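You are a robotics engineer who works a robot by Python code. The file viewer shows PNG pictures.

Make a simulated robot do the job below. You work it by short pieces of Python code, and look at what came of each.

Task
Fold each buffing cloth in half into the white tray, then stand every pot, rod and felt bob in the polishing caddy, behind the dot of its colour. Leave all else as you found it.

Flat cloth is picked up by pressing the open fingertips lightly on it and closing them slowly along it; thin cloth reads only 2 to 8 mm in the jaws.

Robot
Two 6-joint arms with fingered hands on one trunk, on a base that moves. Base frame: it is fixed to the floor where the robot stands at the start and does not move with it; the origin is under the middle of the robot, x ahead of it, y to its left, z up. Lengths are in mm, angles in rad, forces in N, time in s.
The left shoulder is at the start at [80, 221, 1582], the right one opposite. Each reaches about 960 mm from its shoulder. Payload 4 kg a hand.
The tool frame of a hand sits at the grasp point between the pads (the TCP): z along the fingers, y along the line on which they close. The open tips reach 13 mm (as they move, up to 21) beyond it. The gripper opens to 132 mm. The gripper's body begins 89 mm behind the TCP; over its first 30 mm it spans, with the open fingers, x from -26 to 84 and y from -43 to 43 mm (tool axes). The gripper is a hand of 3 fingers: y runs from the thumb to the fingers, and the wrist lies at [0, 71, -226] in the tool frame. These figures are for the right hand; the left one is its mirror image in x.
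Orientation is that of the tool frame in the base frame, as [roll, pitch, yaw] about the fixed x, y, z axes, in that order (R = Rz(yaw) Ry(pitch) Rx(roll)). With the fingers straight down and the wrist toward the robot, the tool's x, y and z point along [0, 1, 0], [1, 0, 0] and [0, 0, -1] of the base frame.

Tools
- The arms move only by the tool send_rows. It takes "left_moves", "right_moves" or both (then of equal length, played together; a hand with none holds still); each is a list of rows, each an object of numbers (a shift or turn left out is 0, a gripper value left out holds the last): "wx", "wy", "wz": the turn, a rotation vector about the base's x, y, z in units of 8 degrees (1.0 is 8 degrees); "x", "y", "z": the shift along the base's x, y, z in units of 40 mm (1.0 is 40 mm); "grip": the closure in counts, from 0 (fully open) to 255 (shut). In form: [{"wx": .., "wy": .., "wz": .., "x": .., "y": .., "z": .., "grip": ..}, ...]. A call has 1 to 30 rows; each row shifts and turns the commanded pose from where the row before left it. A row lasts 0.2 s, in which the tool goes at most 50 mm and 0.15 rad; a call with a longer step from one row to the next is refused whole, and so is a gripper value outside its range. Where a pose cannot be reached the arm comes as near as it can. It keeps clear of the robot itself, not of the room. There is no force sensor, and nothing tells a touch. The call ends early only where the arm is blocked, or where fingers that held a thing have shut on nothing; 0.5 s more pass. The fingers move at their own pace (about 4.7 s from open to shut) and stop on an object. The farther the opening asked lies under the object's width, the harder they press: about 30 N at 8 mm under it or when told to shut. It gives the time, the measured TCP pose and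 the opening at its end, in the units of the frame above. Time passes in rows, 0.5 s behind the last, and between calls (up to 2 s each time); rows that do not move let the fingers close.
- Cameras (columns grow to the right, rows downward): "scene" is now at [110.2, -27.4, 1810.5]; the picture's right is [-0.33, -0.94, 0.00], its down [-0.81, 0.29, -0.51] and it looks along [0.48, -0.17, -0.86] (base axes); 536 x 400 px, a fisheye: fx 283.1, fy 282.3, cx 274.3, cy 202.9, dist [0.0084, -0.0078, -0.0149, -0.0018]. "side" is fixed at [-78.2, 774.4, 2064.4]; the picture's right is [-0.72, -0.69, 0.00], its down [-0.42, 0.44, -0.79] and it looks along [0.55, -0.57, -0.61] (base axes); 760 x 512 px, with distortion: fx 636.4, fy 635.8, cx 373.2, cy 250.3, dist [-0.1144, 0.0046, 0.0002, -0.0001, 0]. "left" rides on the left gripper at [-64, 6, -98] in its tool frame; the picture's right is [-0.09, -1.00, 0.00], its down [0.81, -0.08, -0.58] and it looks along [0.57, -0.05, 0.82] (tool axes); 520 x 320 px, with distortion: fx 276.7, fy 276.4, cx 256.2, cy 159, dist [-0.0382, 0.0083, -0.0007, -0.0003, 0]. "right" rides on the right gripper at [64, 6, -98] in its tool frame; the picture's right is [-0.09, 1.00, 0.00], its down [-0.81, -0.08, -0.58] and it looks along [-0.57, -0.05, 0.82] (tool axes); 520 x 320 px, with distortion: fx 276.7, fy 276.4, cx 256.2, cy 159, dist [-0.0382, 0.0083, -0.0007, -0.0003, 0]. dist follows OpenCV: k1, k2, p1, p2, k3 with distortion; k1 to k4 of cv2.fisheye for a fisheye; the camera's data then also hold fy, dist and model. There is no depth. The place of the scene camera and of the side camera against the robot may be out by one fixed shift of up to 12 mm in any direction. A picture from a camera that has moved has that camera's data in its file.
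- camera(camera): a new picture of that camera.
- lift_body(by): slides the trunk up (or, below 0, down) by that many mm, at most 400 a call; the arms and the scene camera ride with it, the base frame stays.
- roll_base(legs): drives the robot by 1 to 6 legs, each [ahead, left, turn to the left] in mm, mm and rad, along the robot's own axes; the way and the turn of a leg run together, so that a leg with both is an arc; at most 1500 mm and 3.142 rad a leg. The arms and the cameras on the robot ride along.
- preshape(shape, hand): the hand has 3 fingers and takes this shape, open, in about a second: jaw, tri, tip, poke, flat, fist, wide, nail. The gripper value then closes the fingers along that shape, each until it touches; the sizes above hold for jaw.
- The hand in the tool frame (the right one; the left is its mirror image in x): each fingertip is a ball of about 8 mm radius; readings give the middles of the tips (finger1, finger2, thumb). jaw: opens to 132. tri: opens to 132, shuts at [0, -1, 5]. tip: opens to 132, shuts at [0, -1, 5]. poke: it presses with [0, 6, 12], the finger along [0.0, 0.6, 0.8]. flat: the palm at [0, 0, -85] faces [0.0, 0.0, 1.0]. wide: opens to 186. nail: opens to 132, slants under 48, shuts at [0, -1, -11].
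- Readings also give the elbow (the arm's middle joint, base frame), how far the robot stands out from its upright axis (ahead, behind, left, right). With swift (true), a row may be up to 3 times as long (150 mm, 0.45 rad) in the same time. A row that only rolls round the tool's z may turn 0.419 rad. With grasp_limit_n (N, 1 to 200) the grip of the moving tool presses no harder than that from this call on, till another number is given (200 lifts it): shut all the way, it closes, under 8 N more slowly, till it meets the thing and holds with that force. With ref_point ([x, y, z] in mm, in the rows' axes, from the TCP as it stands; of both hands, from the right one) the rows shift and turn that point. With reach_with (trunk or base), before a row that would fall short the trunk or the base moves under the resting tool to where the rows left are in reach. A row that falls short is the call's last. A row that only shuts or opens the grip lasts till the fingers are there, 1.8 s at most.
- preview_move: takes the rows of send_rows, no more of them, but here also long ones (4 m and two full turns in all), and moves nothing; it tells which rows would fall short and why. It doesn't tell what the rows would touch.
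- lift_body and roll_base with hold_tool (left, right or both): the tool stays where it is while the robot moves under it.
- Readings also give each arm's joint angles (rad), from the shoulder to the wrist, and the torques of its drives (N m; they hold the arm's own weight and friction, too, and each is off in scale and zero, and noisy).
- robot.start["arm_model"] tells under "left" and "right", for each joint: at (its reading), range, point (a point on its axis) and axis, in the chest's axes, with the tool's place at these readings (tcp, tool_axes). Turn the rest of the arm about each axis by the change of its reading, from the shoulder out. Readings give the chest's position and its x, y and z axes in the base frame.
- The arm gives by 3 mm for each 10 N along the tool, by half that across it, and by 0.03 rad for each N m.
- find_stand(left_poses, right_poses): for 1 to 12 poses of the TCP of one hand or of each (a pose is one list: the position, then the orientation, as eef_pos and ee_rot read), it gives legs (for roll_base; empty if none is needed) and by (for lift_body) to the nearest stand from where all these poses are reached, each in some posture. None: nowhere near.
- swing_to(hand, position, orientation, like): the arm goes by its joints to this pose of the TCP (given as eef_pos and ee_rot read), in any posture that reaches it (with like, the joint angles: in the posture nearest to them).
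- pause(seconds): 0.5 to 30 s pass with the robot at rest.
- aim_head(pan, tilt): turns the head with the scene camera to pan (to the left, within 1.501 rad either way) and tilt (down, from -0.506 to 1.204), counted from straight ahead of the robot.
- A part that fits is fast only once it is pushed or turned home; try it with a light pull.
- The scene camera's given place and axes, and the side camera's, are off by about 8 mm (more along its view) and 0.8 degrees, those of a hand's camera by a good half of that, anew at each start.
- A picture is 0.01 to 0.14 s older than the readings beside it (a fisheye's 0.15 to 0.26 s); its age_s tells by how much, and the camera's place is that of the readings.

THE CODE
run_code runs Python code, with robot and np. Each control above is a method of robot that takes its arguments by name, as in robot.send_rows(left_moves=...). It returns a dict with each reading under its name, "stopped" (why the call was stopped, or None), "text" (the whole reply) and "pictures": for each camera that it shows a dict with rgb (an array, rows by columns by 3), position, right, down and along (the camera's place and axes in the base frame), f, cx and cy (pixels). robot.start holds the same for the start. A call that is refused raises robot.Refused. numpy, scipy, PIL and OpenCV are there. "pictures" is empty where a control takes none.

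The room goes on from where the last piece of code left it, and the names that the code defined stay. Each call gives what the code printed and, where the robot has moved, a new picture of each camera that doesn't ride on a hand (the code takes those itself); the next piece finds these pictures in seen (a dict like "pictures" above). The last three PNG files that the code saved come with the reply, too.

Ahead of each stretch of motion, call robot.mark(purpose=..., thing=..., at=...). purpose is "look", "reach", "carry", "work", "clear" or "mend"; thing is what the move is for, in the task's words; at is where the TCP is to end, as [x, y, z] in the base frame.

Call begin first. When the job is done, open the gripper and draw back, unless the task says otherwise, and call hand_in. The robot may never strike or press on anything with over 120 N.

Request:
begin()

```text
The code runs in /workdir/runs/start0.
clock: 0.0
left_eef_pos: [659.5, 172.6, 1040.0]
left_ee_rot: [-3.14, 0.0, 1.571]
left_opening: 132.0
left_shape: jaw
left_fingertips: [[-11.8, 74.3, 5.1], [11.9, 74.4, 5.8], [0.2, -74.8, 3.3]]
left_joint angles: [-0.073, 0.995, 0.0, 0.26, 0.051, -1.95, 0.075]
left_joint torques: [0.13, 29.73, -0.42, 7.51, -0.03, 0.01, -0.04]
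left_elbow: [414.0, 196.0, 1410.0]
right_eef_pos: [558.5, -388.7, 957.0]
right_ee_rot: [3.142, 0.0, 1.571]
right_opening: 132.0
right_shape: jaw
right_fingertips: [[11.9, 74.1, 5.5], [-12.5, 73.9, 4.7], [0.0, -74.9, 4.2]]
right_joint angles: [0.297, 0.607, 0.0, 0.745, -0.209, -2.018, -0.323]
right_joint torques: [-0.51, 18.41, 1.46, 4.69, -0.3, -0.41, 0.15]
right_elbow: [314.0, -293.0, 1296.0]
trunk travel left (down, up): [-835.0, 5.0]
robot x, y, heading: [1.0, -1.6, 0.001]
stands out: [790.0, 290.0, 300.0, 440.0]
chest position: [4.7, -1.0, 1582.2]
chest axes: [[1.0, 0.0, -0.003], [0.0, 1.0, 0.0006], [0.003, -0.0006, 1.0]]
head pan, tilt: [-0.339, 1.03]
at 0 s; pictures: scene, side
```

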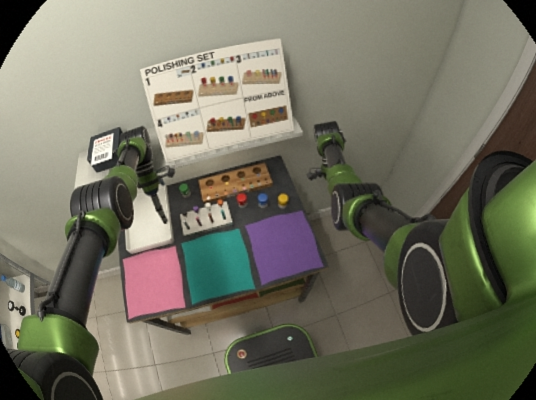

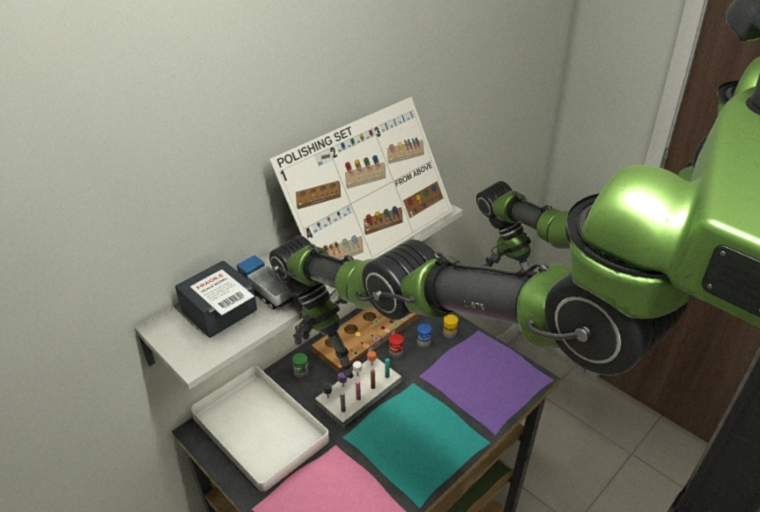

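```python
import numpy as np, cv2, json
from PIL import Image
print(robot.start.keys())
for k,v in robot.start.items():
    if k not in('pictures','text'): print(k, v)
P={}
for c in ['scene','side','left','right']:
    r=robot.camera(camera=c)
    p=r['pictures'][c]; P[c]=p
    print(c,{k:v for k,v in p.items() if k!='rgb'})
def save(name,img,box=None,s=1):
    im=Image.fromarray(np.asarray(img,dtype=np.uint8))
    if box: im=im.crop(box)
    im=im.resize((int(im.width*s),int(im.height*s)),Image.BICUBIC); im.save(name)
save('a.png',P['left']['rgb'],s=2.5)
save('b.png',P['right']['rgb'],s=2.5)
save('c.png',P['scene']['rgb'],(100,20,340,340),s=4)
```

```text
dict_keys(['stopped', 'text', 'clock', 'left_eef_pos', 'left_ee_rot', 'left_opening', 'left_shape', 'left_fingertips', 'left_joint angles', 'left_joint torques', 'left_elbow', 'right_eef_pos', 'right_ee_rot', 'right_opening', 'right_shape', 'right_fingertips', 'right_joint angles', 'right_joint torques', 'right_elbow', 'trunk travel left (down, up)', 'robot x, y, heading', 'stands out', 'chest position', 'chest axes', 'head pan, tilt', 'pictures', 'arm_model'])
stopped None
clock 0.0
left_eef_pos [659.5, 172.6, 1040.0]
left_ee_rot [-3.14, 0.0, 1.571]
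left_opening 132.0
left_shape jaw
left_fingertips [[-11.8, 74.3, 5.1], [11.9, 74.4, 5.8], [0.2, -74.8, 3.3]]
left_joint angles [-0.073, 0.995, 0.0, 0.26, 0.051, -1.95, 0.075]
left_joint torques [0.13, 29.73, -0.42, 7.51, -0.03, 0.01, -0.04]
left_elbow [414.0, 196.0, 1410.0]
right_eef_pos [558.5, -388.7, 957.0]
right_ee_rot [3.142, 0.0, 1.571]
right_opening 132.0
right_shape jaw
right_fingertips [[11.9, 74.1, 5.5], [-12.5, 73.9, 4.7], [0.0, -74.9, 4.2]]
right_joint angles [0.297, 0.607, 0.0, 0.745, -0.209, -2.018, -0.323]
right_joint torques [-0.51, 18.41, 1.46, 4.69, -0.3, -0.41, 0.15]
right_elbow [314.0, -293.0, 1296.0]
trunk travel left (down, up) [-835.0, 5.0]
robot x, y, heading [1.0, -1.6, 0.001]
stands out [790.0, 290.0, 300.0, 440.0]
chest position [4.7, -1.0, 1582.2]
chest axes [[1.0, 0.0, -0.003], [0.0, 1.0, 0.0006], [0.003, -0.0006, 1.0]]
head pan, tilt [-0.339, 1.03]
arm_model {'left': {'at': [-0.07348, 0.99484, 0.0, 0.26005, 0.05079, -1.95006, 0.07522], 'range': [[-1.8675, 1.8675], [-1.15192, 2.16421], [0.0, 0.0], [0.03491, 2.56563], [-2.86234, 2.86234], [-2.00713, 2.00713], [-3.00197, 3.00197]], 'point': [[74.9, 221.9, 103.8], [75.2, 221.8, 0.2], [169.5, 214.9, -60.8], [410.0, 197.1, -171.1], [502.2, 190.3, -240.9], [722.9, 174.1, -312.5], [678.1, 174.0, -366.3]], 'axis': [[-0.003, 0.0006, 1.0], [-0.0733, -0.9973, 0.0004], [0.0, 0.0, 0.0], [-0.0733, -0.9973, 0.0004], [-0.9489, 0.0699, 0.3077], [-0.0577, -0.9971, 0.0486], [0.6395, 0.0005, 0.7688]], 'slides': [False, False, False, False, False, False, False], 'tcp': [653.2, 173.9, -538.4], 'tool_axes': [[-0.0001, 1.0, -0.0006], [1.0, 0.0001, 0.0043], [0.0043, -0.0006, -1.0]]}, 'right': {'at': [0.29723, 0.60737, 0.0, 0.74491, -0.21031, -2.0169, -0.32254], 'range': [[-1.8675, 1.8675], [-1.15192, 2.16421], [0.0,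 0.0], [0.03491, 2.56563], [-2.86234, 2.86234], [-2.00713, 2.00713], [-3.00197, 3.00197]], 'point': [[74.9, -219.8, 104.1], [75.2, -219.9, 0.5], [136.9, -238.7, -91.7], [310.5, -291.8, -285.0], [405.0, -320.7, -345.5], [622.2, -387.3, -395.3], [577.5, -387.3, -449.2]], 'axis': [[0.003, -0.0006, -1.0], [-0.2929, -0.9562, -0.0003], [0.0, 0.0, 0.0], [-0.2929, -0.9562, -0.0003], [0.934, -0.286, -0.214], [-0.2437, -0.9482, 0.2036], [-0.6385, -0.0012, -0.7696]], 'slides': [False, False, False, False, False, False, False], 'tcp': [552.7, -387.6, -621.3], 'tool_axes': [[-0.0003, 1.0, -0.0012], [1.0, 0.0003, 0.0055], [0.0055, -0.0012, -1.0]]}}
scene {'position': array([ 110.2,  -27.4, 1810.5]), 'right': array([-3.322e-01, -9.432e-01,  4.000e-04]), 'down': array([-0.8104,  0.2852, -0.5118]), 'along': array([ 0.4826, -0.1704, -0.8591]), 'f': 283.1, 'cx': 274.3, 'cy': 202.9, 'fy': 282.3, 'dist': array([ 0.0084, -0.0078, -0.0149, -0.0018]), 'model': 'fisheye', 'age_s': 0.225}
side {'position': array([ -78.2,  774.4, 2064.4]), 'right': array([-0.7201, -0.6939,  0.    ]), 'down': array([-0.4242,  0.4402, -0.7914]), 'along': array([ 0.5491, -0.5698, -0.6113]), 'f': 636.4, 'cx': 373.2, 'cy': 250.3, 'fy': 635.8, 'dist': array([-1.144e-01,  4.600e-03,  2.000e-04, -1.000e-04,  0.000e+00]), 'model': 'radial', 'age_s': 0.09}
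left {'position': array([ 665.4,  108.3, 1138.5]), 'right': array([-0.9957, -0.0929,  0.0015]), 'down': array([-0.075 ,  0.8142,  0.5756]), 'along': array([-0.0547,  0.573 , -0.8177]), 'f': 276.7, 'cx': 256.2, 'cy': 159.0, 'fy': 276.4, 'dist': array([-0.0382,  0.0083, -0.0007, -0.0003,  0.    ]), 'model': 'radial', 'age_s': 0.016}
right {'position': array([ 564.2, -324.7, 1056.2]), 'right': array([ 9.957e-01, -9.240e-02, -2.000e-04]), 'down': array([-0.0753, -0.8144,  0.5755]), 'along': array([-0.0534, -0.573 , -0.8178]), 'f': 276.7, 'cx': 256.2, 'cy': 159.0, 'fy': 276.4, 'dist': array([-0.0382,  0.0083, -0.0007, -0.0003,  0.    ]), 'model': 'radial', 'age_s': 0.026}
at 0 s; pictures: a.png, b.png, c.png
```

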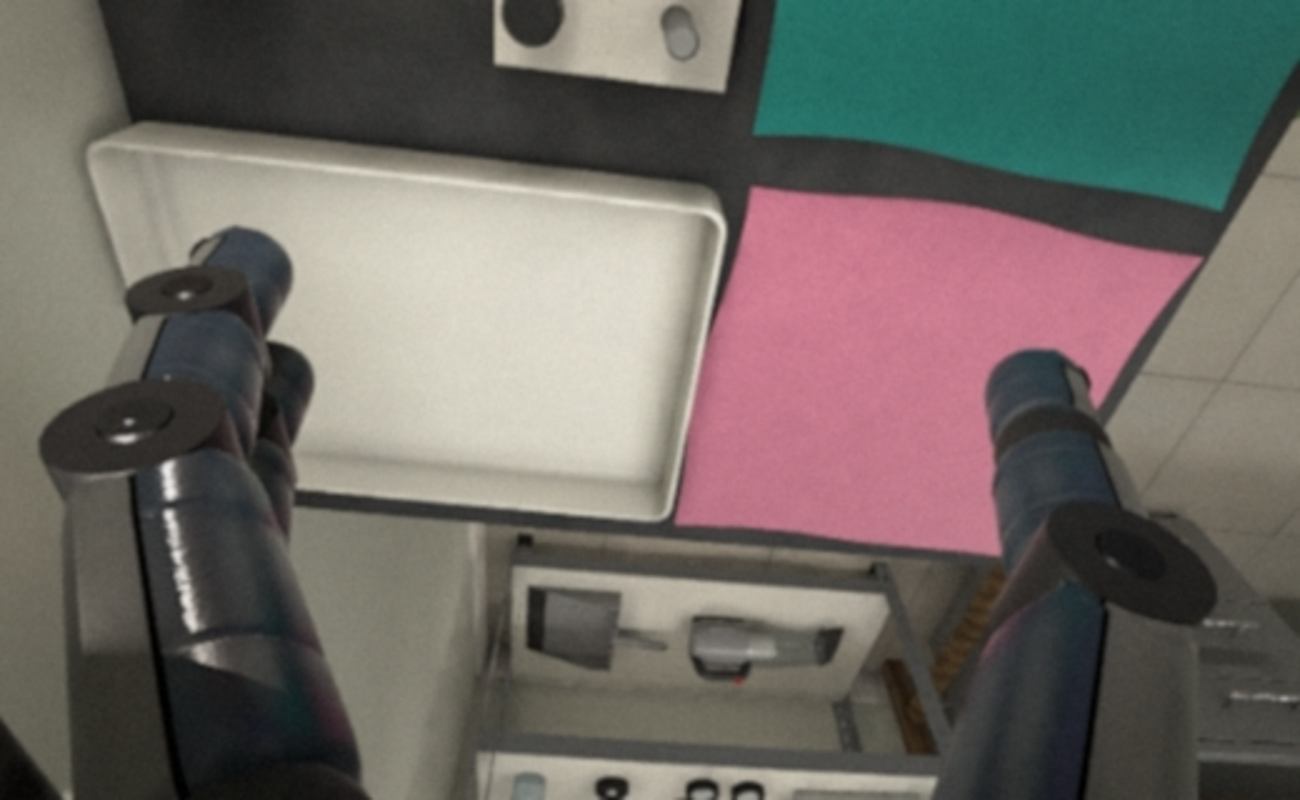

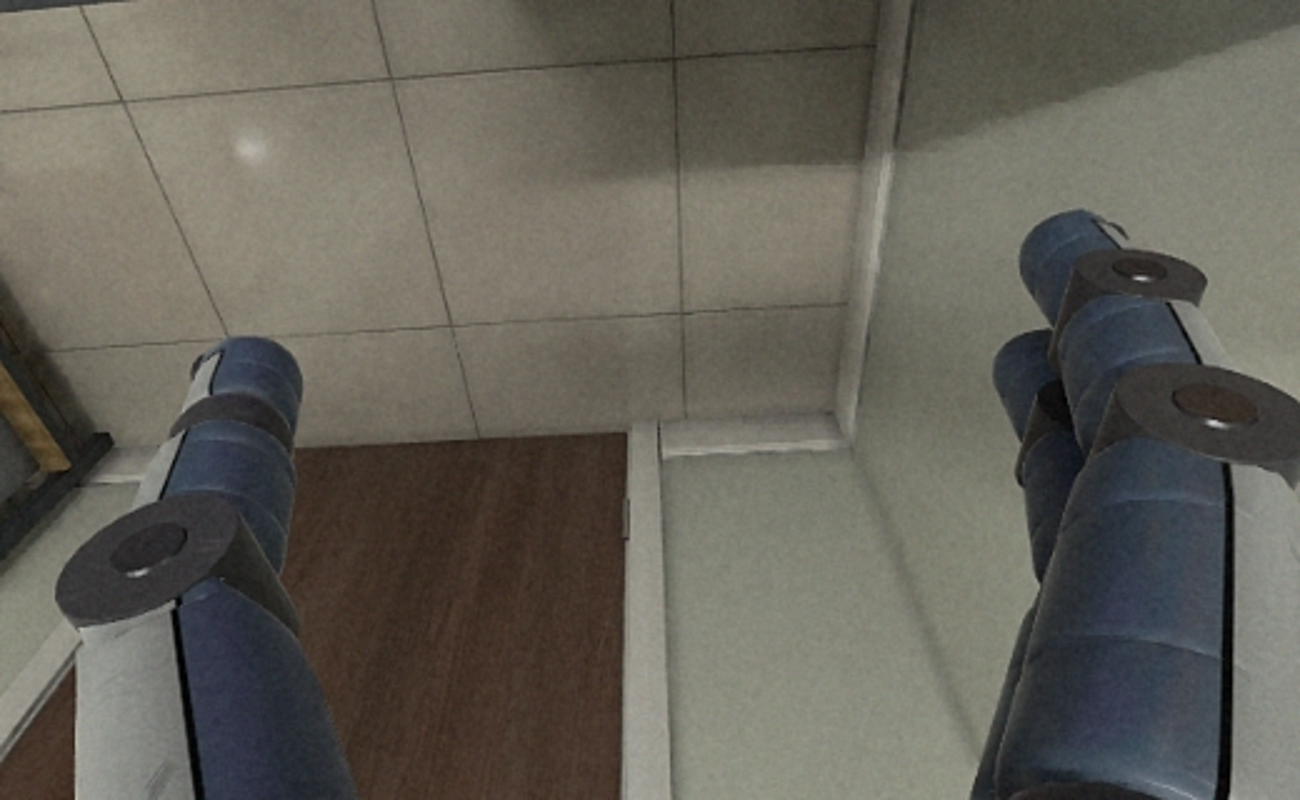

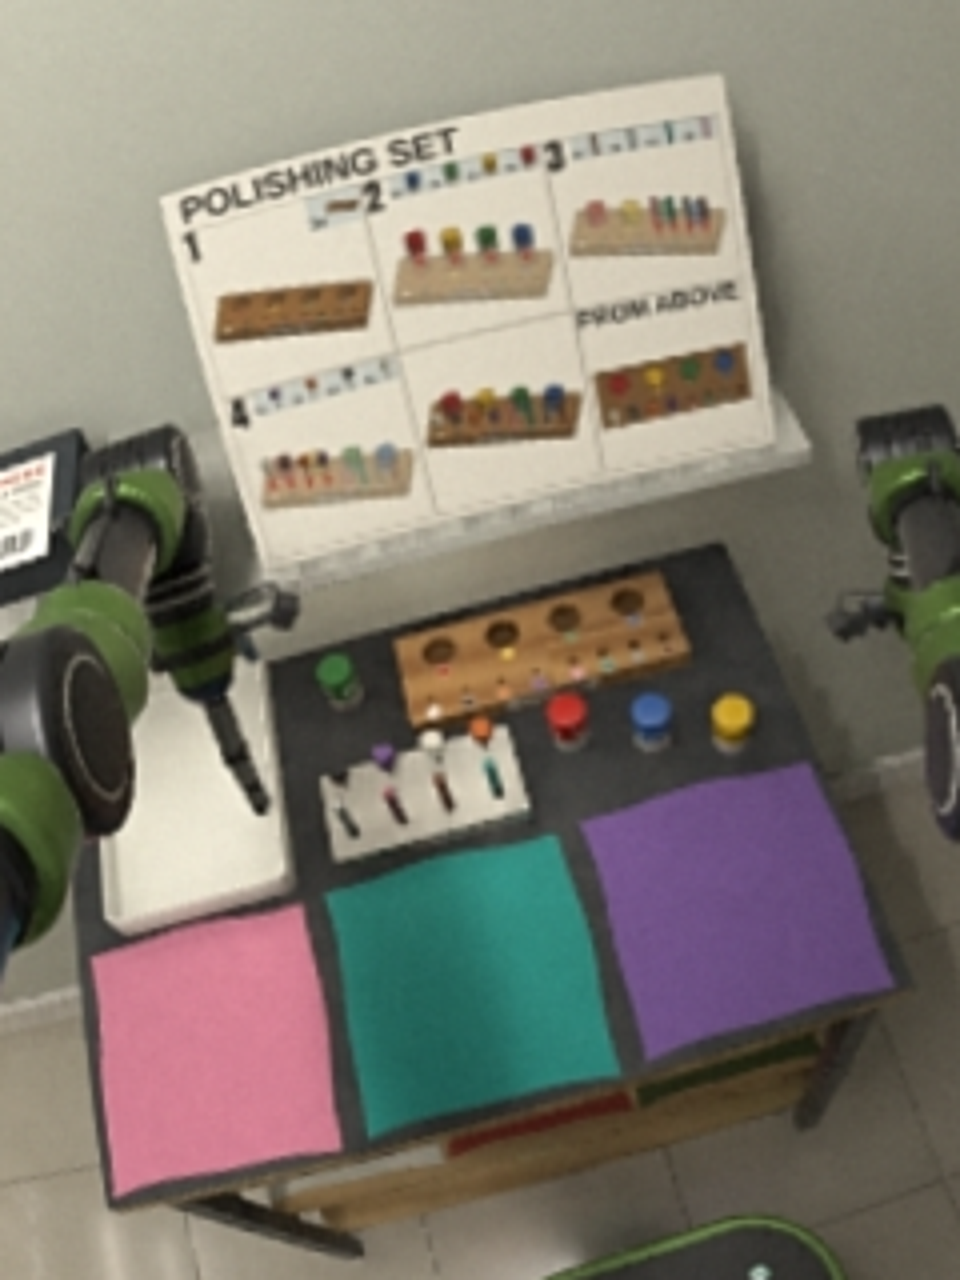

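```python
from scipy.spatial.transform import Rotation as Rot
from scipy.optimize import least_squares
def grab(c,n=1):
    ims=[]
    for i in range(n):
        p=robot.camera(camera=c)['pictures'][c]; ims.append(p['rgb'].astype(float))
    p=dict(p); p['rgb']=np.clip(np.mean(ims,0),0,255).astype(np.uint8); p['name']=c
    if n>1: print(c,'noise',np.std(ims[0]-ims[1]))
    return p
def Kof(p): return np.array([[p['f'],0,p['cx']],[0,p['fy'],p['cy']],[0,0,1.]])
def Rof(p):
    R=np.array([p['right'],p['down'],p['along']],float)
    u,_,vt=np.linalg.svd(R); return u@vt
def ray(p,uv):
    uv=np.array(uv,float).reshape(-1,1,2)
    if p['model']=='fisheye': n=cv2.fisheye.undistortPoints(uv,Kof(p),np.array(p['dist'],float))
    else: n=cv2.undistortPoints(uv,Kof(p),np.array(p['dist'],float))
    n=n.reshape(-1,2); d=np.c_[n,np.ones(len(n))]@Rof(p)
    return d/np.linalg.norm(d,axis=1)[:,None]
def proj(p,X):
    X=np.array(X,float).reshape(-1,3); Xc=(X-p['position'])@Rof(p).T
    if p['model']=='fisheye': uv,_=cv2.fisheye.projectPoints(Xc.reshape(-1,1,3),np.zeros(3),np.zeros(3),Kof(p),np.array(p['dist'],float))
    else: uv,_=cv2.projectPoints(Xc.reshape(-1,1,3),np.zeros(3),np.zeros(3),Kof(p),np.array(p['dist'],float))
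    return uv.reshape(-1,2)
def onz(p,uv,z):
    d=ray(p,uv); t=(z-p['position'][2])/d[:,2]; return p['position']+d*t[:,None]
def tri(obs):
    A=np.zeros((3,3));b=np.zeros(3)
    for p,uv in obs:
        d=ray(p,uv)[0]; M=np.eye(3)-np.outer(d,d); A+=M; b+=M@p['position']
    X=np.linalg.solve(A,b)
    return X.round(1),[np.round(proj(p,X)[0]-uv,1) for p,uv in obs]
from PIL import ImageDraw
def zoom(name,p,box=None,s=4,step=20,pts=None,gain=1.0):
    img=np.clip(p['rgb'].astype(float)*gain,0,255).astype(np.uint8)
    if box is None: box=(0,0,img.shape[1],img.shape[0])
    im=Image.fromarray(img).crop(box); im=im.resize((int(im.width*s),int(im.height*s)),Image.BICUBIC)
    d=ImageDraw.Draw(im)
    if step:
        for u in range((box[0]//step+1)*step,box[2],step):
            x=(u-box[0]+.5)*s; d.line([x,0,x,8],fill=(255,255,0)); d.text((x+2,8),str(u),fill=(255,255,0))
        for v in range((box[1]//step+1)*step,box[3],step):
            y=(v-box[1]+.5)*s; d.line([0,y,8,y],fill=(255,255,0)); d.text((10,y-5),str(v),fill=(255,255,0))
    if pts is not None:
        for u,v in pts:
            x=(u-box[0]+.5)*s;y=(v-box[1]+.5)*s; d.line([x-5,y,x+5,y],fill=(0,255,255)); d.line([x,y-5,x,y+5],fill=(0,255,255))
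    im.save(name)
S0=grab('scene',8); D0=grab('side',8); L0=grab('left',4)
zoom('a.png',S0,(160,140,310,250),8,10)
zoom('b.png',D0,(280,290,480,440),6,10)
zoom('c.png',D0,(260,90,470,280),6,10)
```

```text
scene noise 1.6585100135532973
side noise 2.335584602195934
left noise 5.696012130680413
at 0 s; pictures: a.png, b.png, c.png
```

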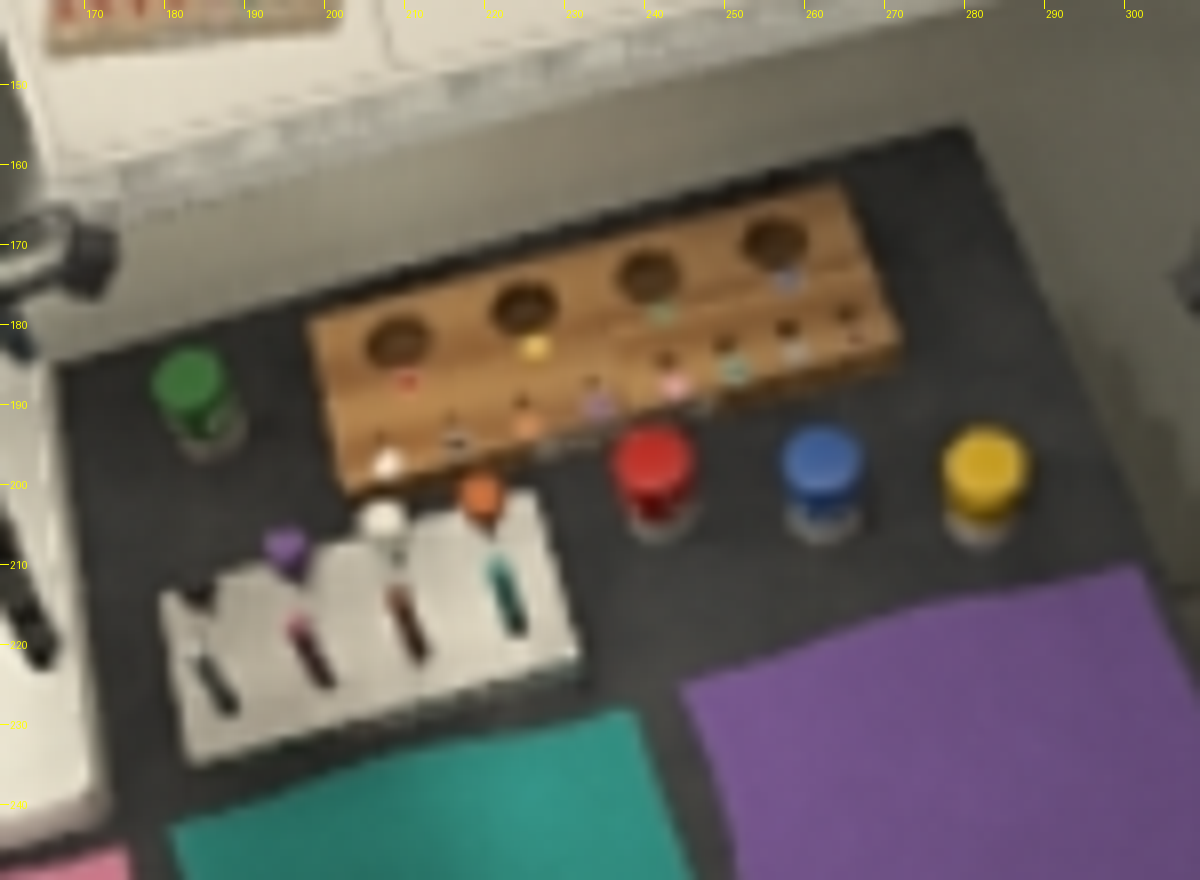

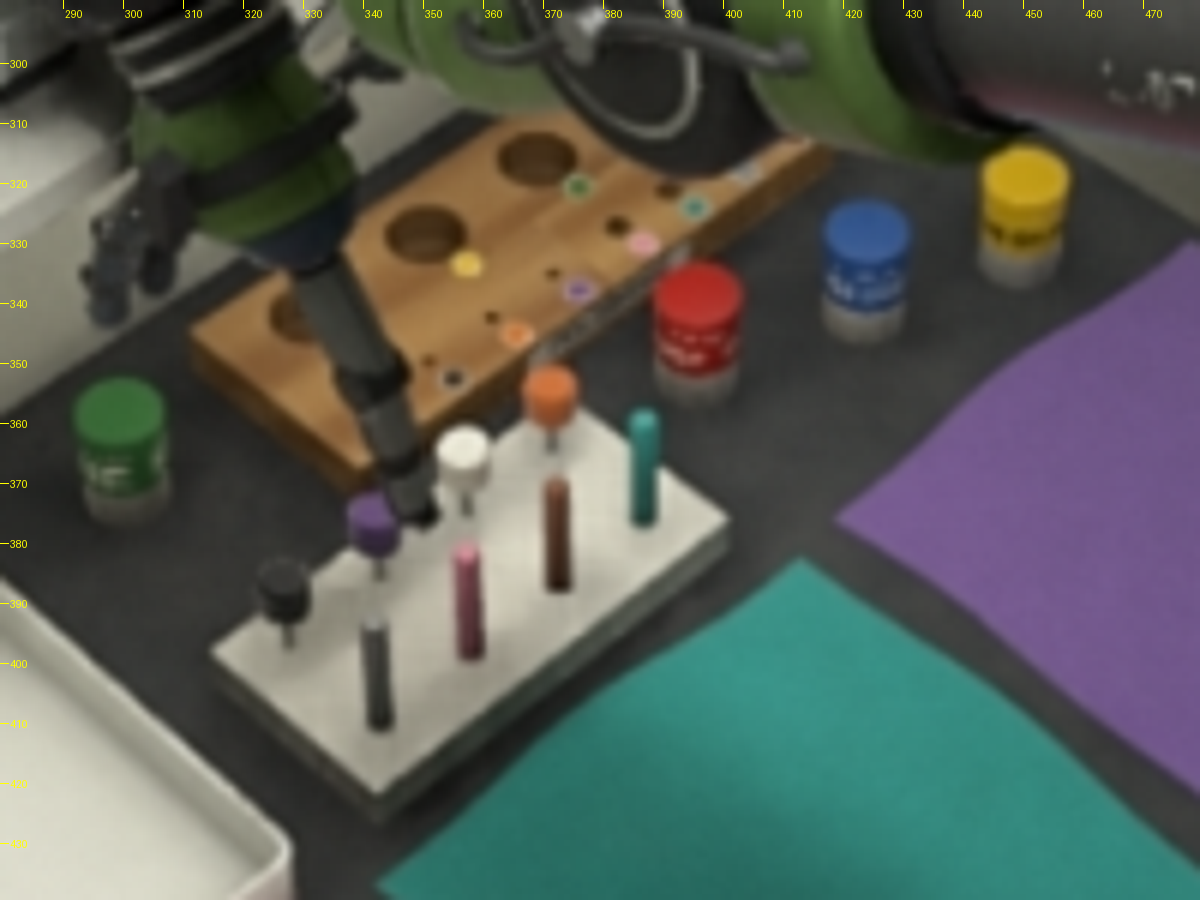

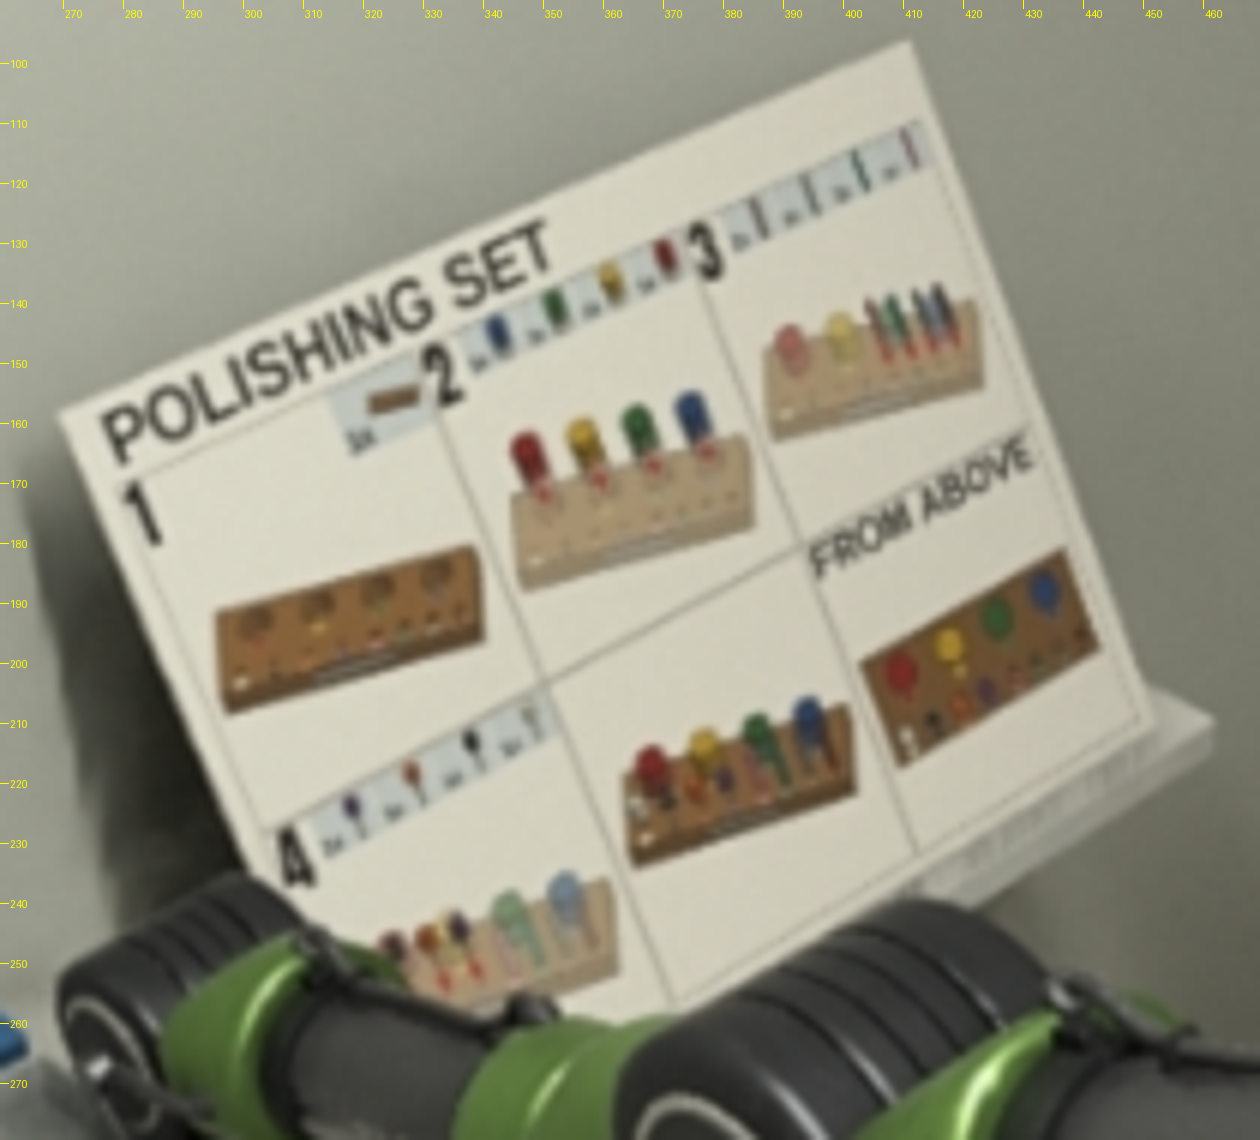

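```python
zoom('a.png',S0,(110,150,340,330),5.5,10)
zoom('b.png',D0,(160,300,580,512),3,20)
zoom('c.png',L0,None,2.5,20)
```

```text
at 0 s; pictures: a.png, b.png, c.png
```

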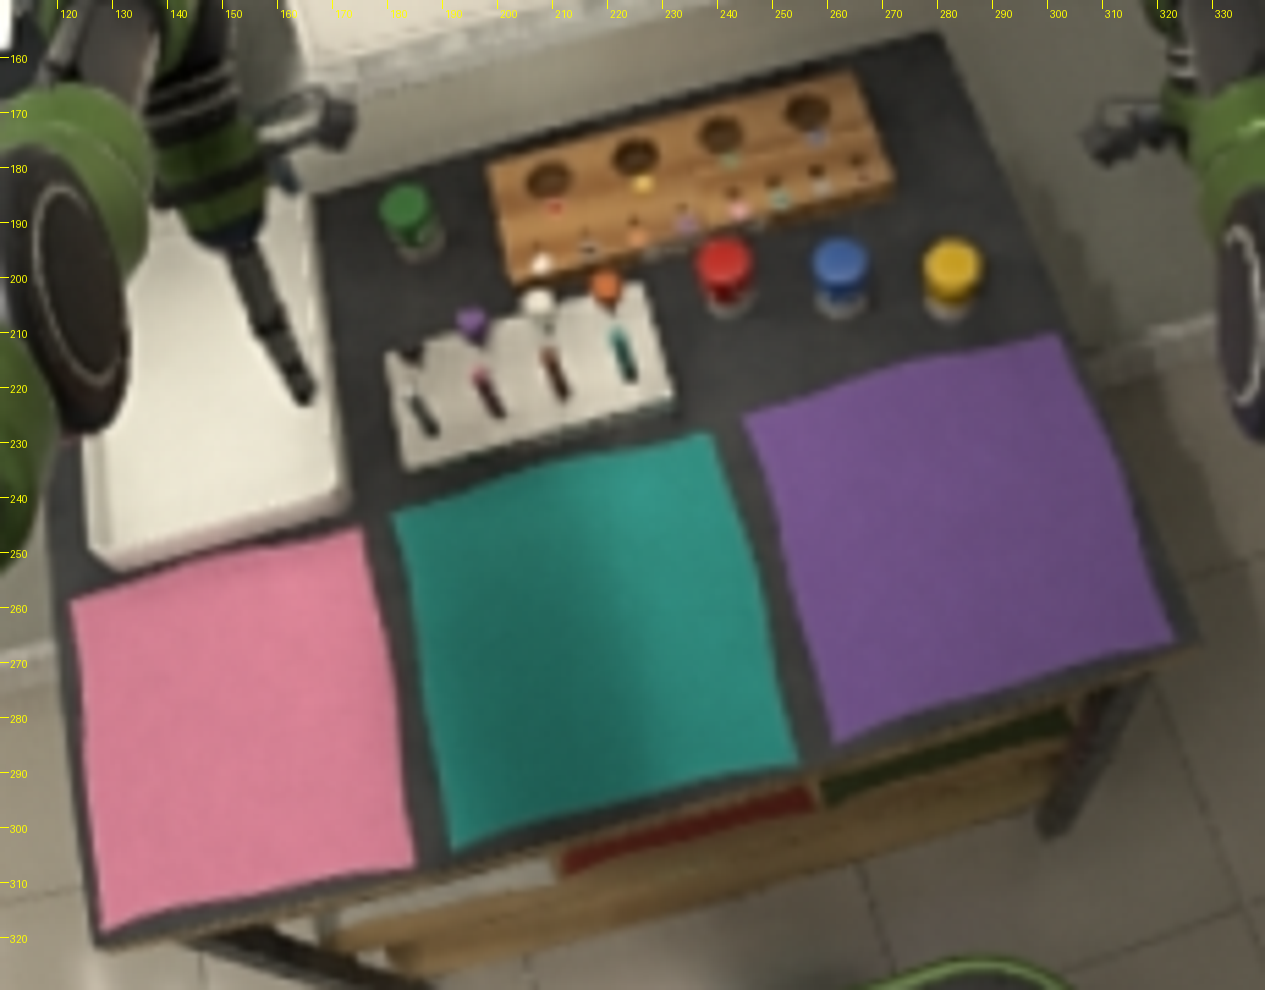

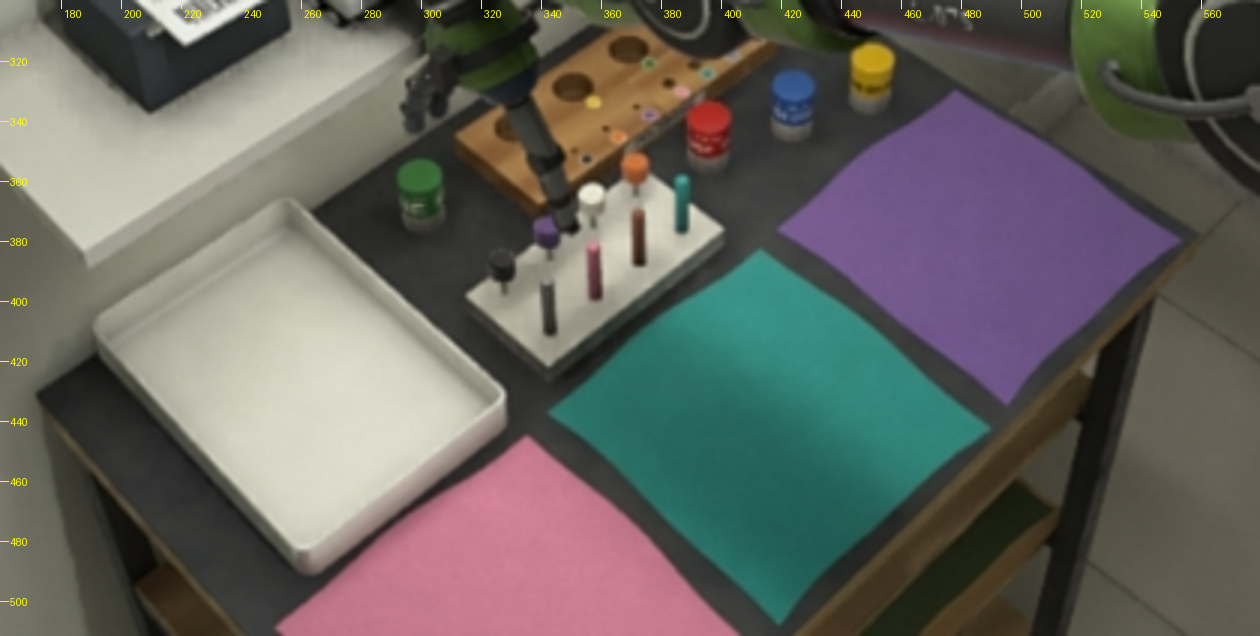

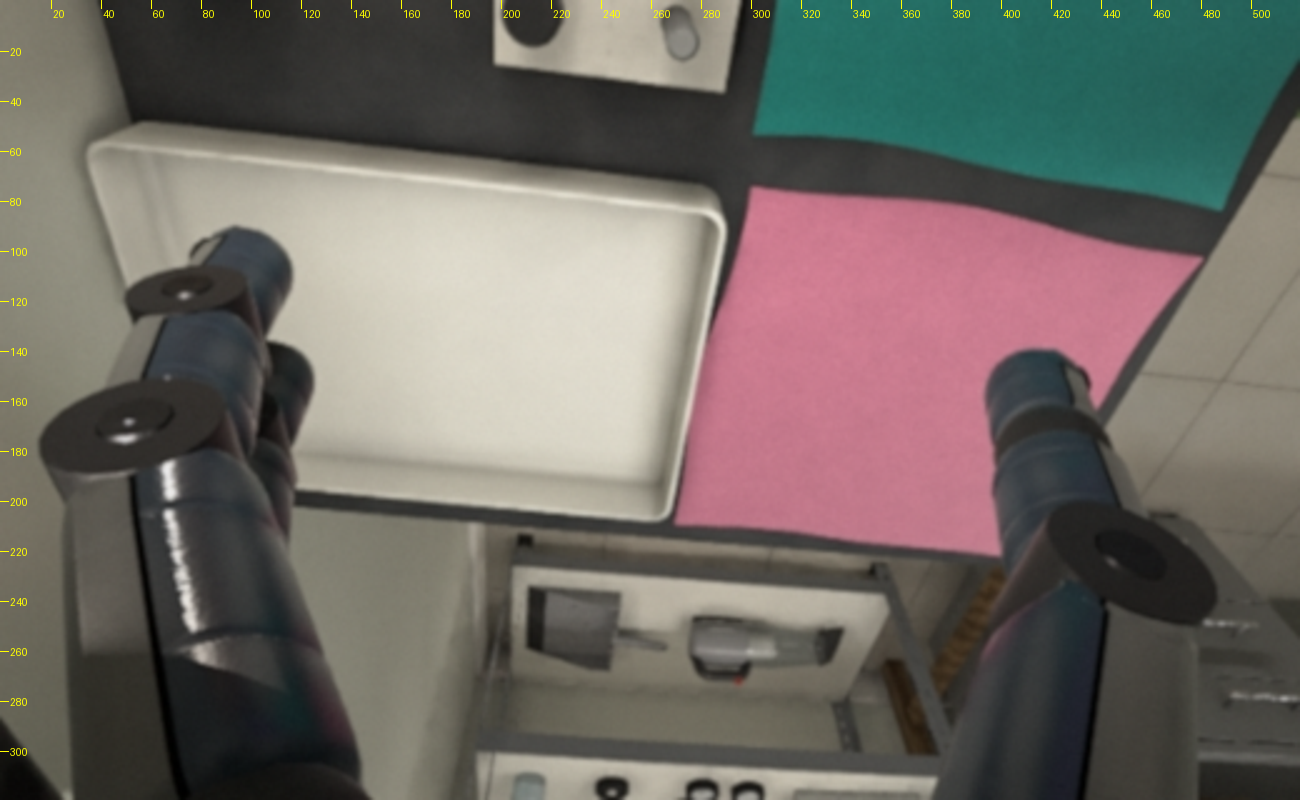

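```python
def Z(box,s): return lambda x,y:(box[0]+x/s-.5,box[1]+y/s-.5)
s=Z((110,150),5.5); d=Z((160,300),3); l=Z((0,0),2.5)
s8=Z((160,140),8); d6=Z((280,290),6)
obs={
'pinkFR':dict(S=s(362,526),D=d(527,435),L=l(751,186)),
'pinkFL':dict(S=s(69,600),D=d(274,628),L=l(676,524)),
'pinkNR':dict(S=s(416,863),L=l(1204,257)),
'pinkNL':dict(S=s(102,932)),
'tealFL':dict(S=s(391,512),D=d(548,412),L=l(753,135)),
'tealNL':dict(S=s(452,852),D=d(779,625),L=l(1223,211)),
'tealFR':dict(S=s(711,432),D=d(761,249)),
'tealNR':dict(S=s(799,763),D=d(991,429)),
'purFL':dict(S=s(743,414),D=d(777,229)),
'purFR':dict(S=s(1059,333),D=d(955,90)),
'purNR':dict(S=s(1176,638),D=d(1183,241)),
'purNL':dict(S=s(834,745),D=d(1007,405)),
'rackNL':dict(S=s8(190,767),D=d6(378,793),L=l(725,93)),
'rackFL':dict(S=s8(160,594),D=d6(209,651),L=l(494,65)),
'rackNR':dict(S=s8(581,657),D=d6(731,518)),
'cadFL':dict(S=s8(305,321),D=d6(189,331)),
'greytop':dict(D=d6(374,622),L=l(682,39)),
'green':dict(S=s8(190,378),D=d6(120,407)),
'red':dict(S=s8(653,457),D=d6(698,290)),
'blue':dict(S=s8(822,457),D=d6(866,227)),
'yellow':dict(S=s8(986,460),D=d6(1026,171)),
'ydot':dict(S=s8(535,347),D=d6(467,264)),
'pdot':dict(S=s8(675,385),D=d6(644,243)),
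'w2':dict(S=s8(525,307),D=d6(426,233)),
'w3':dict(S=s8(648,275),D=d6(538,158)),
'whitebob':dict(S=s8(382,517),D=d6(463,444)),
'orangebob':dict(S=s8(481,491),D=d6(550,382)),
'tealrod':dict(S=s8(499,566),D=d6(644,416)),
}
C={'S':S0,'D':D0,'L':L0}
for k,o in obs.items():
    if len(o)>1: print(k,*tri([(C[c],np.array(uv)) for c,uv in o.items()]))
```

```text
pinkFR [603.6 204.4 820.6] [array([0.6, 2.1]), array([-3.1, -2.8]), array([ 1.4, -1.4])]
pinkFL [614.1 441.2 813.1] [array([1.6, 2.4]), array([-2. , -2.8]), array([-1.9,  2.5])]
pinkNR [366.5 220.4 815.9] [array([ 0.1, -0. ]), array([-0.1,  0.2])]
tealFL [606.5 180.4 823.3] [array([0.6, 2. ]), array([-3.6, -2.7]), array([ 2.3, -2. ])]
tealNL [360.9 193.7 810.6] [array([1.1, 1.8]), array([-5.5, -1.2]), array([ 5.2, -2.7])]
tealFR [589.5 -55.2 832.1] [array([0.7, 2. ]), array([-2.2, -2.4])]
tealNR [344.6 -42.3 827.9] [array([1.2, 2.5]), array([-3.4, -2.6])]
purFL [594.2 -80.4 833.5] [array([0.8, 2.2]), array([-2.4, -2.6])]
purFR [ 579.  -311.1  841.8] [array([0.7, 1.7]), array([-1.9, -1.9])]
purNR [ 336.5 -300.8  837.4] [array([1.5, 2.9]), array([-4.1, -2.6])]
purNL [348.  -67.2 830.7] [array([1.2, 2.5]), array([-3.5, -2.6])]
rackNL [624.2 160.2 843.9] [array([0.5, 1.7]), array([-3.2, -2.2]), array([ 2.6, -2.6])]
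rackFL [718.2 158.5 850.3] [array([0.1, 2.1]), array([-1.4, -2.6]), array([-1.4, -1.6])]
rackNR [614.3 -37.9 852. ] [array([0.7, 2. ]), array([-2.1, -2.4])]
cadFL [849.9  51.4 860.8] [array([0.4, 1.7]), array([-1.5, -2.4])]
greytop [646.3 134.8 899.1] [array([-2., -0.]), array([ 4.8, -4.4])]
green [820.  114.4 882.6] [array([0.4, 1.5]), array([-1.4, -2.2])]
red [688.1 -98.5 889.9] [array([0.5, 1.8]), array([-1.7, -2.2])]
blue [ 658.7 -174.6  893.6] [array([0.6, 1.8]), array([-1.7, -2.1])]
yellow [ 628.  -246.6  898.1] [array([0.6, 1.9]), array([-1.9, -2.2])]
ydot [791.1 -61.1 861.3] [array([0.5, 1.7]), array([-1.5, -2.2])]
pdot [ 741.7 -122.6  864.4] [array([0.5, 1.7]), array([-1.6, -2.2])]
w2 [818.  -62.2 861.2] [array([0.4, 1.6]), array([-1.4, -2.2])]
w3 [ 812.1 -128.   866.2] [array([0.4, 1.6]), array([-1.4, -2.1])]
whitebob [697.7  34.6 891.4] [array([0.6, 1.9]), array([-1.9, -2.5])]
orangebob [695.5 -14.7 892. ] [array([0.6, 1.9]), array([-1.8, -2.4])]
tealrod [640.8 -13.4 912.6] [array([0.6, 1.8]), array([-1.8, -2.2])]
at 0 s; pictures: none, as the robot has not moved
```

```python
def corr(p,c):
    # c: 6 params in camera axes: shift mm, rot rad
    R=Rof(p); q=dict(p)
    q['position']=p['position']+c[:3]@R
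    R2=Rot.from_rotvec(c[3:]).as_matrix().T@R
    q['right'],q['down'],q['along']=R2
    return q
PICS={'S':S0,'D':D0,'L':L0}
CAMS=['scene','side','left','right']
SIG={'scene':[8,8,10,.01,.01,.01],'side':[8,8,10,.01,.01,.01],'left':[3,3,4,.006,.006,.006],'right':[3,3,4,.006,.006,.006]}
CAL={c:np.zeros(6) for c in CAMS}
def BA(obs,groups,sigpx=0.5,verbose=True,zfix={}):
    names=[k for k,o in obs.items() if len(o)>1 or any(k in g for g in groups.values())]
    X0=[]
    for k in names:
        o=obs[k]
        if len(o)>1: X0.append(tri([(corr(PICS[c],CAL[PICS[c]['name']]),np.array(uv)) for c,uv in o.items()])[0])
        else:
            c,uv=list(o.items())[0]; X0.append(onz(PICS[c],uv,830)[0])
    X0=np.array(X0); gn=list(groups)
    z0=[np.mean([X0[names.index(k),2] for k in groups[g] if k in names]) for g in gn]
    x0=np.r_[np.concatenate([CAL[c] for c in CAMS]),z0,X0.ravel()]
    bypic={}
    for i,k in enumerate(names):
        for c,uv in obs[k].items(): bypic.setdefault(c,[]).append((i,uv))
    def f(x):
        cal={c:x[6*i:6*i+6] for i,c in enumerate(CAMS)}
        zs=x[24:24+len(gn)]; X=x[24+len(gn):].reshape(-1,3); r=[]
        for c,lst in bypic.items():
            q=corr(PICS[c],cal[PICS[c]['name']])
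            r.append(((proj(q,X[[i for i,_ in lst]])-np.array([uv for _,uv in lst]))/sigpx).ravel())
        for c in CAMS: r.append(cal[c]/np.array(SIG[c]))
        for g,z in zip(gn,zs):
            r.append(np.array([(X[names.index(k),2]-z)/0.7 for k in groups[g] if k in names]))
            if g in zfix: r.append(np.array([(z-zfix[g])/0.5]))
        return np.concatenate(r)
    sol=least_squares(f,x0,x_scale='jac',loss='soft_l1',f_scale=2)
    x=sol.x
    for i,c in enumerate(CAMS): CAL[c]=x[6*i:6*i+6]
    X=x[24+len(gn):].reshape(-1,3); out=dict(zip(names,X))
    cov=np.linalg.pinv(sol.jac.T@sol.jac); sd=np.sqrt(np.diag(cov))
    if verbose:
        for i,c in enumerate(CAMS): print(c,CAL[c][:3].round(1),np.degrees(CAL[c][3:]).round(2),'sd',sd[6*i:6*i+3].round(1),np.degrees(sd[6*i+3:6*i+6]).round(2))
        print('z',dict(zip(gn,x[24:24+len(gn)].round(1))),sd[24:24+len(gn)].round(1))
        for i,k in enumerate(names):
            print(k,out[k].round(1),sd[24+len(gn)+3*i:24+len(gn)+3*i+3].round(1),{c:tuple((proj(corr(PICS[c],CAL[PICS[c]['name']]),out[k])[0]-uv).round(1).tolist()) for c,uv in obs[k].items()})
    return out
groups={'table':[k for k in obs if k[:3] in('pin','tea','pur') and k[-2:] in('FL','FR','NL','NR')],'rack':['rackNL','rackFL','rackNR'],'cad':['cadFL','ydot','pdot','w2','w3'],'pot':['green','red','blue','yellow'],'bob':['whitebob','orangebob'],'rod':['greytop','tealrod']}
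X=BA(obs,groups)
```

```text
scene [ 2.   6.8 -3.7] [-0.69  0.07 -0.19] sd [5.9 6.8 6.1] [0.34 0.3  0.28]
side [-1.4  6.7  2.6] [-0.38 -0.35  0.2 ] sd [6.3 6.8 8.6] [0.26 0.24 0.25]
left [-1.   0.1 -2. ] [-0.08 -0.14 -0.08] sd [3.  2.9 3.9] [0.29 0.28 0.26]
right [-0.  0.  0.] [-0.  0.  0.] sd [3. 3. 4.] [0.34 0.34 0.34]
z {'table': np.float64(795.2), 'rack': np.float64(815.4), 'cad': np.float64(823.3), 'pot': np.float64(851.3), 'bob': np.float64(856.9), 'rod': np.float64(876.6)} [5.6 5.8 6.4 6.1 6.2 5.4]
pinkFR [601.7 214.2 795. ] [3.4 3.6 5.6] {'S': (-0.3, 0.2), 'D': (-0.0, -0.2), 'L': (0.1, -0.0)}
pinkFL [610.6 455.7 795. ] [3.7 4.4 5.6] {'S': (0.2, 0.2), 'D': (0.2, -0.1), 'L': (-0.1, 0.2)}
pinkNR [348.7 227.3 795.4] [3.9 3.7 5.6] {'S': (0.2, 0.3), 'L': (-0.1, -0.0)}
pinkNL [356.8 469.2 795.2] [4.4 5.2 5.6] {'S': (-0.0, -0.0)}
tealFL [605.3 189.2 795.3] [3.3 3.5 5.6] {'S': (0.0, 0.2), 'D': (-0.4, 0.1), 'L': (0.1, -0.2)}
tealNL [352.5 201.8 795.1] [3.7 3.7 5.6] {'S': (-0.1, -0.4), 'D': (0.0, 0.2), 'L': (0.1, -0.0)}
tealFR [593.9 -52.3 795.1] [3.8 4.1 5.6] {'S': (-0.1, -0.0), 'D': (0.1, -0.0)}
tealNR [342.2 -38.7 795.2] [3.8 4.1 5.6] {'S': (-0.1, -0.2), 'D': (0.1, 0.1)}
purFL [599.1 -78.6 795.1] [3.9 4.2 5.6] {'S': (0.0, 0.2), 'D': (-0.1, -0.1)}
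purFR [ 588.5 -319.5  795.1] [4.4 5.4 5.6] {'S': (-0.3, -0.2), 'D': (0.2, 0.0)}
purNR [ 336.1 -307.6  795.1] [4.4 5.4 5.6] {'S': (0.1, 0.6), 'D': (-0.2, -0.3)}
purNL [346.4 -65.3 795.2] [3.9 4.2 5.6] {'S': (0.1, -0.2), 'D': (-0.0, 0.2)}
rackNL [624.4 168.  815.4] [3.3 3.5 5.8] {'S': (0.0, -0.3), 'D': (-0.2, 0.2), 'L': (0.1, -0.1)}
rackFL [725.5 165.9 815.3] [3.7 3.6 5.9] {'S': (-0.0, -0.1), 'D': (0.1, -0.0), 'L': (0.0, 0.0)}
rackNR [619.4 -34.7 815.4] [3.8 4.  5.9] {'S': (-0.0, -0.0), 'D': (0.0, 0.0)}
cadFL [860.5  56.8 823.3] [4.8 4.2 6.4] {'S': (0.2, 0.1), 'D': (-0.1, 0.0)}
greytop [649.9 140.8 876.5] [3.2 3.4 5.4] {'D': (0.3, -0.1), 'L': (-0.1, 0.1)}
green [826.7 122.5 851.3] [4.6 4.  6.1] {'S': (-0.2, -0.2), 'D': (0.1, 0.0)}
red [696.8 -97.6 851.3] [4.2 4.3 6.1] {'S': (-0.1, -0.0), 'D': (0.0, 0.0)}
blue [ 669.  -177.5  851.3] [4.3 4.6 6.1] {'S': (0.0, -0.0), 'D': (0.0, 0.0)}
yellow [ 639.9 -254.1  851.3] [4.4 5.  6.1] {'S': (0.2, 0.1), 'D': (-0.1, 0.0)}
ydot [801.1 -58.2 823.3] [4.6 4.3 6.4] {'S': (-0.1, 0.0), 'D': (0.0, -0.1)}
pdot [ 752.6 -122.7  823.3] [4.5 4.5 6.4] {'S': (-0.0, 0.0), 'D': (-0.0, -0.0)}
w2 [828.5 -59.3 823.3] [4.8 4.4 6.4] {'S': (-0.1, 0.0), 'D': (0.1, -0.1)}
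w3 [ 825.9 -128.9  823.3] [4.9 4.6 6.4] {'S': (0.1, 0.0), 'D': (-0.1, 0.0)}
whitebob [704.   39.9 856.9] [4.1 3.9 6.2] {'S': (0.1, 0.1), 'D': (-0.1, -0.0)}
orangebob [702.3 -10.5 856.8] [4.2 4.1 6.2] {'S': (-0.0, 0.1), 'D': (0.0, -0.1)}
tealrod [647.6 -10.1 876.6] [3.8 3.8 5.5] {'S': (0.1, -0.2), 'D': (-0.0, 0.2)}
at 0 s; pictures: none, as the robot has not moved
```

```python
def cp(p): return corr(p,CAL[p['name']])
def ortho(p,z,xr,yr,res=1.0,name=None,grid=50,pts=None,gain=1.0):
    xs=np.arange(xr[1],xr[0],-res); ys=np.arange(yr[1],yr[0],-res)
    XX,YY=np.meshgrid(xs,ys,indexing='ij'); W=np.c_[XX.ravel(),YY.ravel(),np.full(XX.size,z)]
    q=cp(p); uv=proj(q,W); Xc=(W-q['position'])@Rof(q).T
    bad=(Xc[:,2]<=1)|(np.hypot(Xc[:,0],Xc[:,1])/np.maximum(Xc[:,2],1e-6)>(1.3 if p['model']!='fisheye' else 9))
    uv[bad]=-100
    uv=uv.reshape(len(xs),len(ys),2).astype(np.float32)
    im=cv2.remap(p['rgb'],uv[...,0],uv[...,1],cv2.INTER_CUBIC)
    if name:
        I=Image.fromarray(np.clip(im*gain,0,255).astype(np.uint8)); d=ImageDraw.Draw(I)
        for x in range(int(xr[0]//grid+1)*grid,int(xr[1]),grid):
            v=(xr[1]-x)/res; d.line([0,v,10,v],fill=(255,255,0)); d.text((12,v-5),str(x),fill=(255,255,0))
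            for y in range(int(yr[0]//grid+1)*grid,int(yr[1]),grid):
                u=(yr[1]-y)/res; d.point([u,v],fill=(255,255,0)); d.point([u+1,v],fill=(0,0,0))
        for y in range(int(yr[0]//grid+1)*grid,int(yr[1]),grid):
            u=(yr[1]-y)/res; d.line([u,0,u,10],fill=(255,255,0)); d.text((u+2,10),str(y),fill=(255,255,0))
        if pts is not None:
            for x,y in pts:
                u=(yr[1]-y)/res;v=(xr[1]-x)/res; d.line([u-5,v,u+5,v],fill=(0,255,255)); d.line([u,v-5,u,v+5],fill=(0,255,255))
        I.save(name)
    return im
ortho(S0,795,(300,1000),(-380,550),0.8,'a.png')
ortho(D0,795,(300,1000),(-380,550),0.8,'b.png')
zoom('c.png',D0,(120,180,480,420),3.5,20)
for n,o in {'trayNR':[(S0,s(343,490)),(D0,d(503,392)),(L0,l(720,215))],'trayNL':[(S0,s(94,549)),(D0,d(300,548)),(L0,l(668,516))],'trayFR':[(D0,d(287,199)),(L0,l(91,151))]}.items():
    print(n,tri([(cp(p),np.array(uv)) for p,uv in o]))
c6=Z((260,90),6); s4=Z((100,20),4)
for n,o in {'shelfR':[(S0,s4(812,448)),(D0,c6(1217,719))],'cardTL':[(S0,s4(159,197)),(D0,c6(55,410))],'cardTR':[(S0,s4(723,73)),(D0,c6(910,38))],'cardBR':[(S0,s4(776,443)),(D0,c6(1158,722))]}.items():
    print(n,tri([(cp(p),np.array(uv)) for p,uv in o]))
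```

```text
trayNR (array([620.4, 216.2, 830.2]), [array([-0.8, -0.7]), array([1.1, 1. ]), array([ 0.1, -1.6])])
trayNL (array([624.9, 412. , 833.9]), [array([0.1, 0.3]), array([0.9, 0.2]), array([-1.7,  1.1])])
trayFR (array([899.9, 211.7, 834.6]), [array([-0.2, -0.3]), array([ 0.9, -0.1])])
shelfR (array([ 689.6, -332.1, 1146.1]), [array([0. , 0.1]), array([-0.1, -0.1])])
cardTL (array([ 867.3,  113.5, 1410.3]), [array([-0. , -0.1]), array([0. , 0.1])])
cardTR (array([ 852. , -309. , 1412.1]), [array([-0.,  0.]), array([-0., -0.])])
cardBR (array([ 698.6, -303.3, 1153.6]), [array([-0. , -0.2]), array([0.1, 0.2])])
at 0 s; pictures: a.png, b.png, c.png
```

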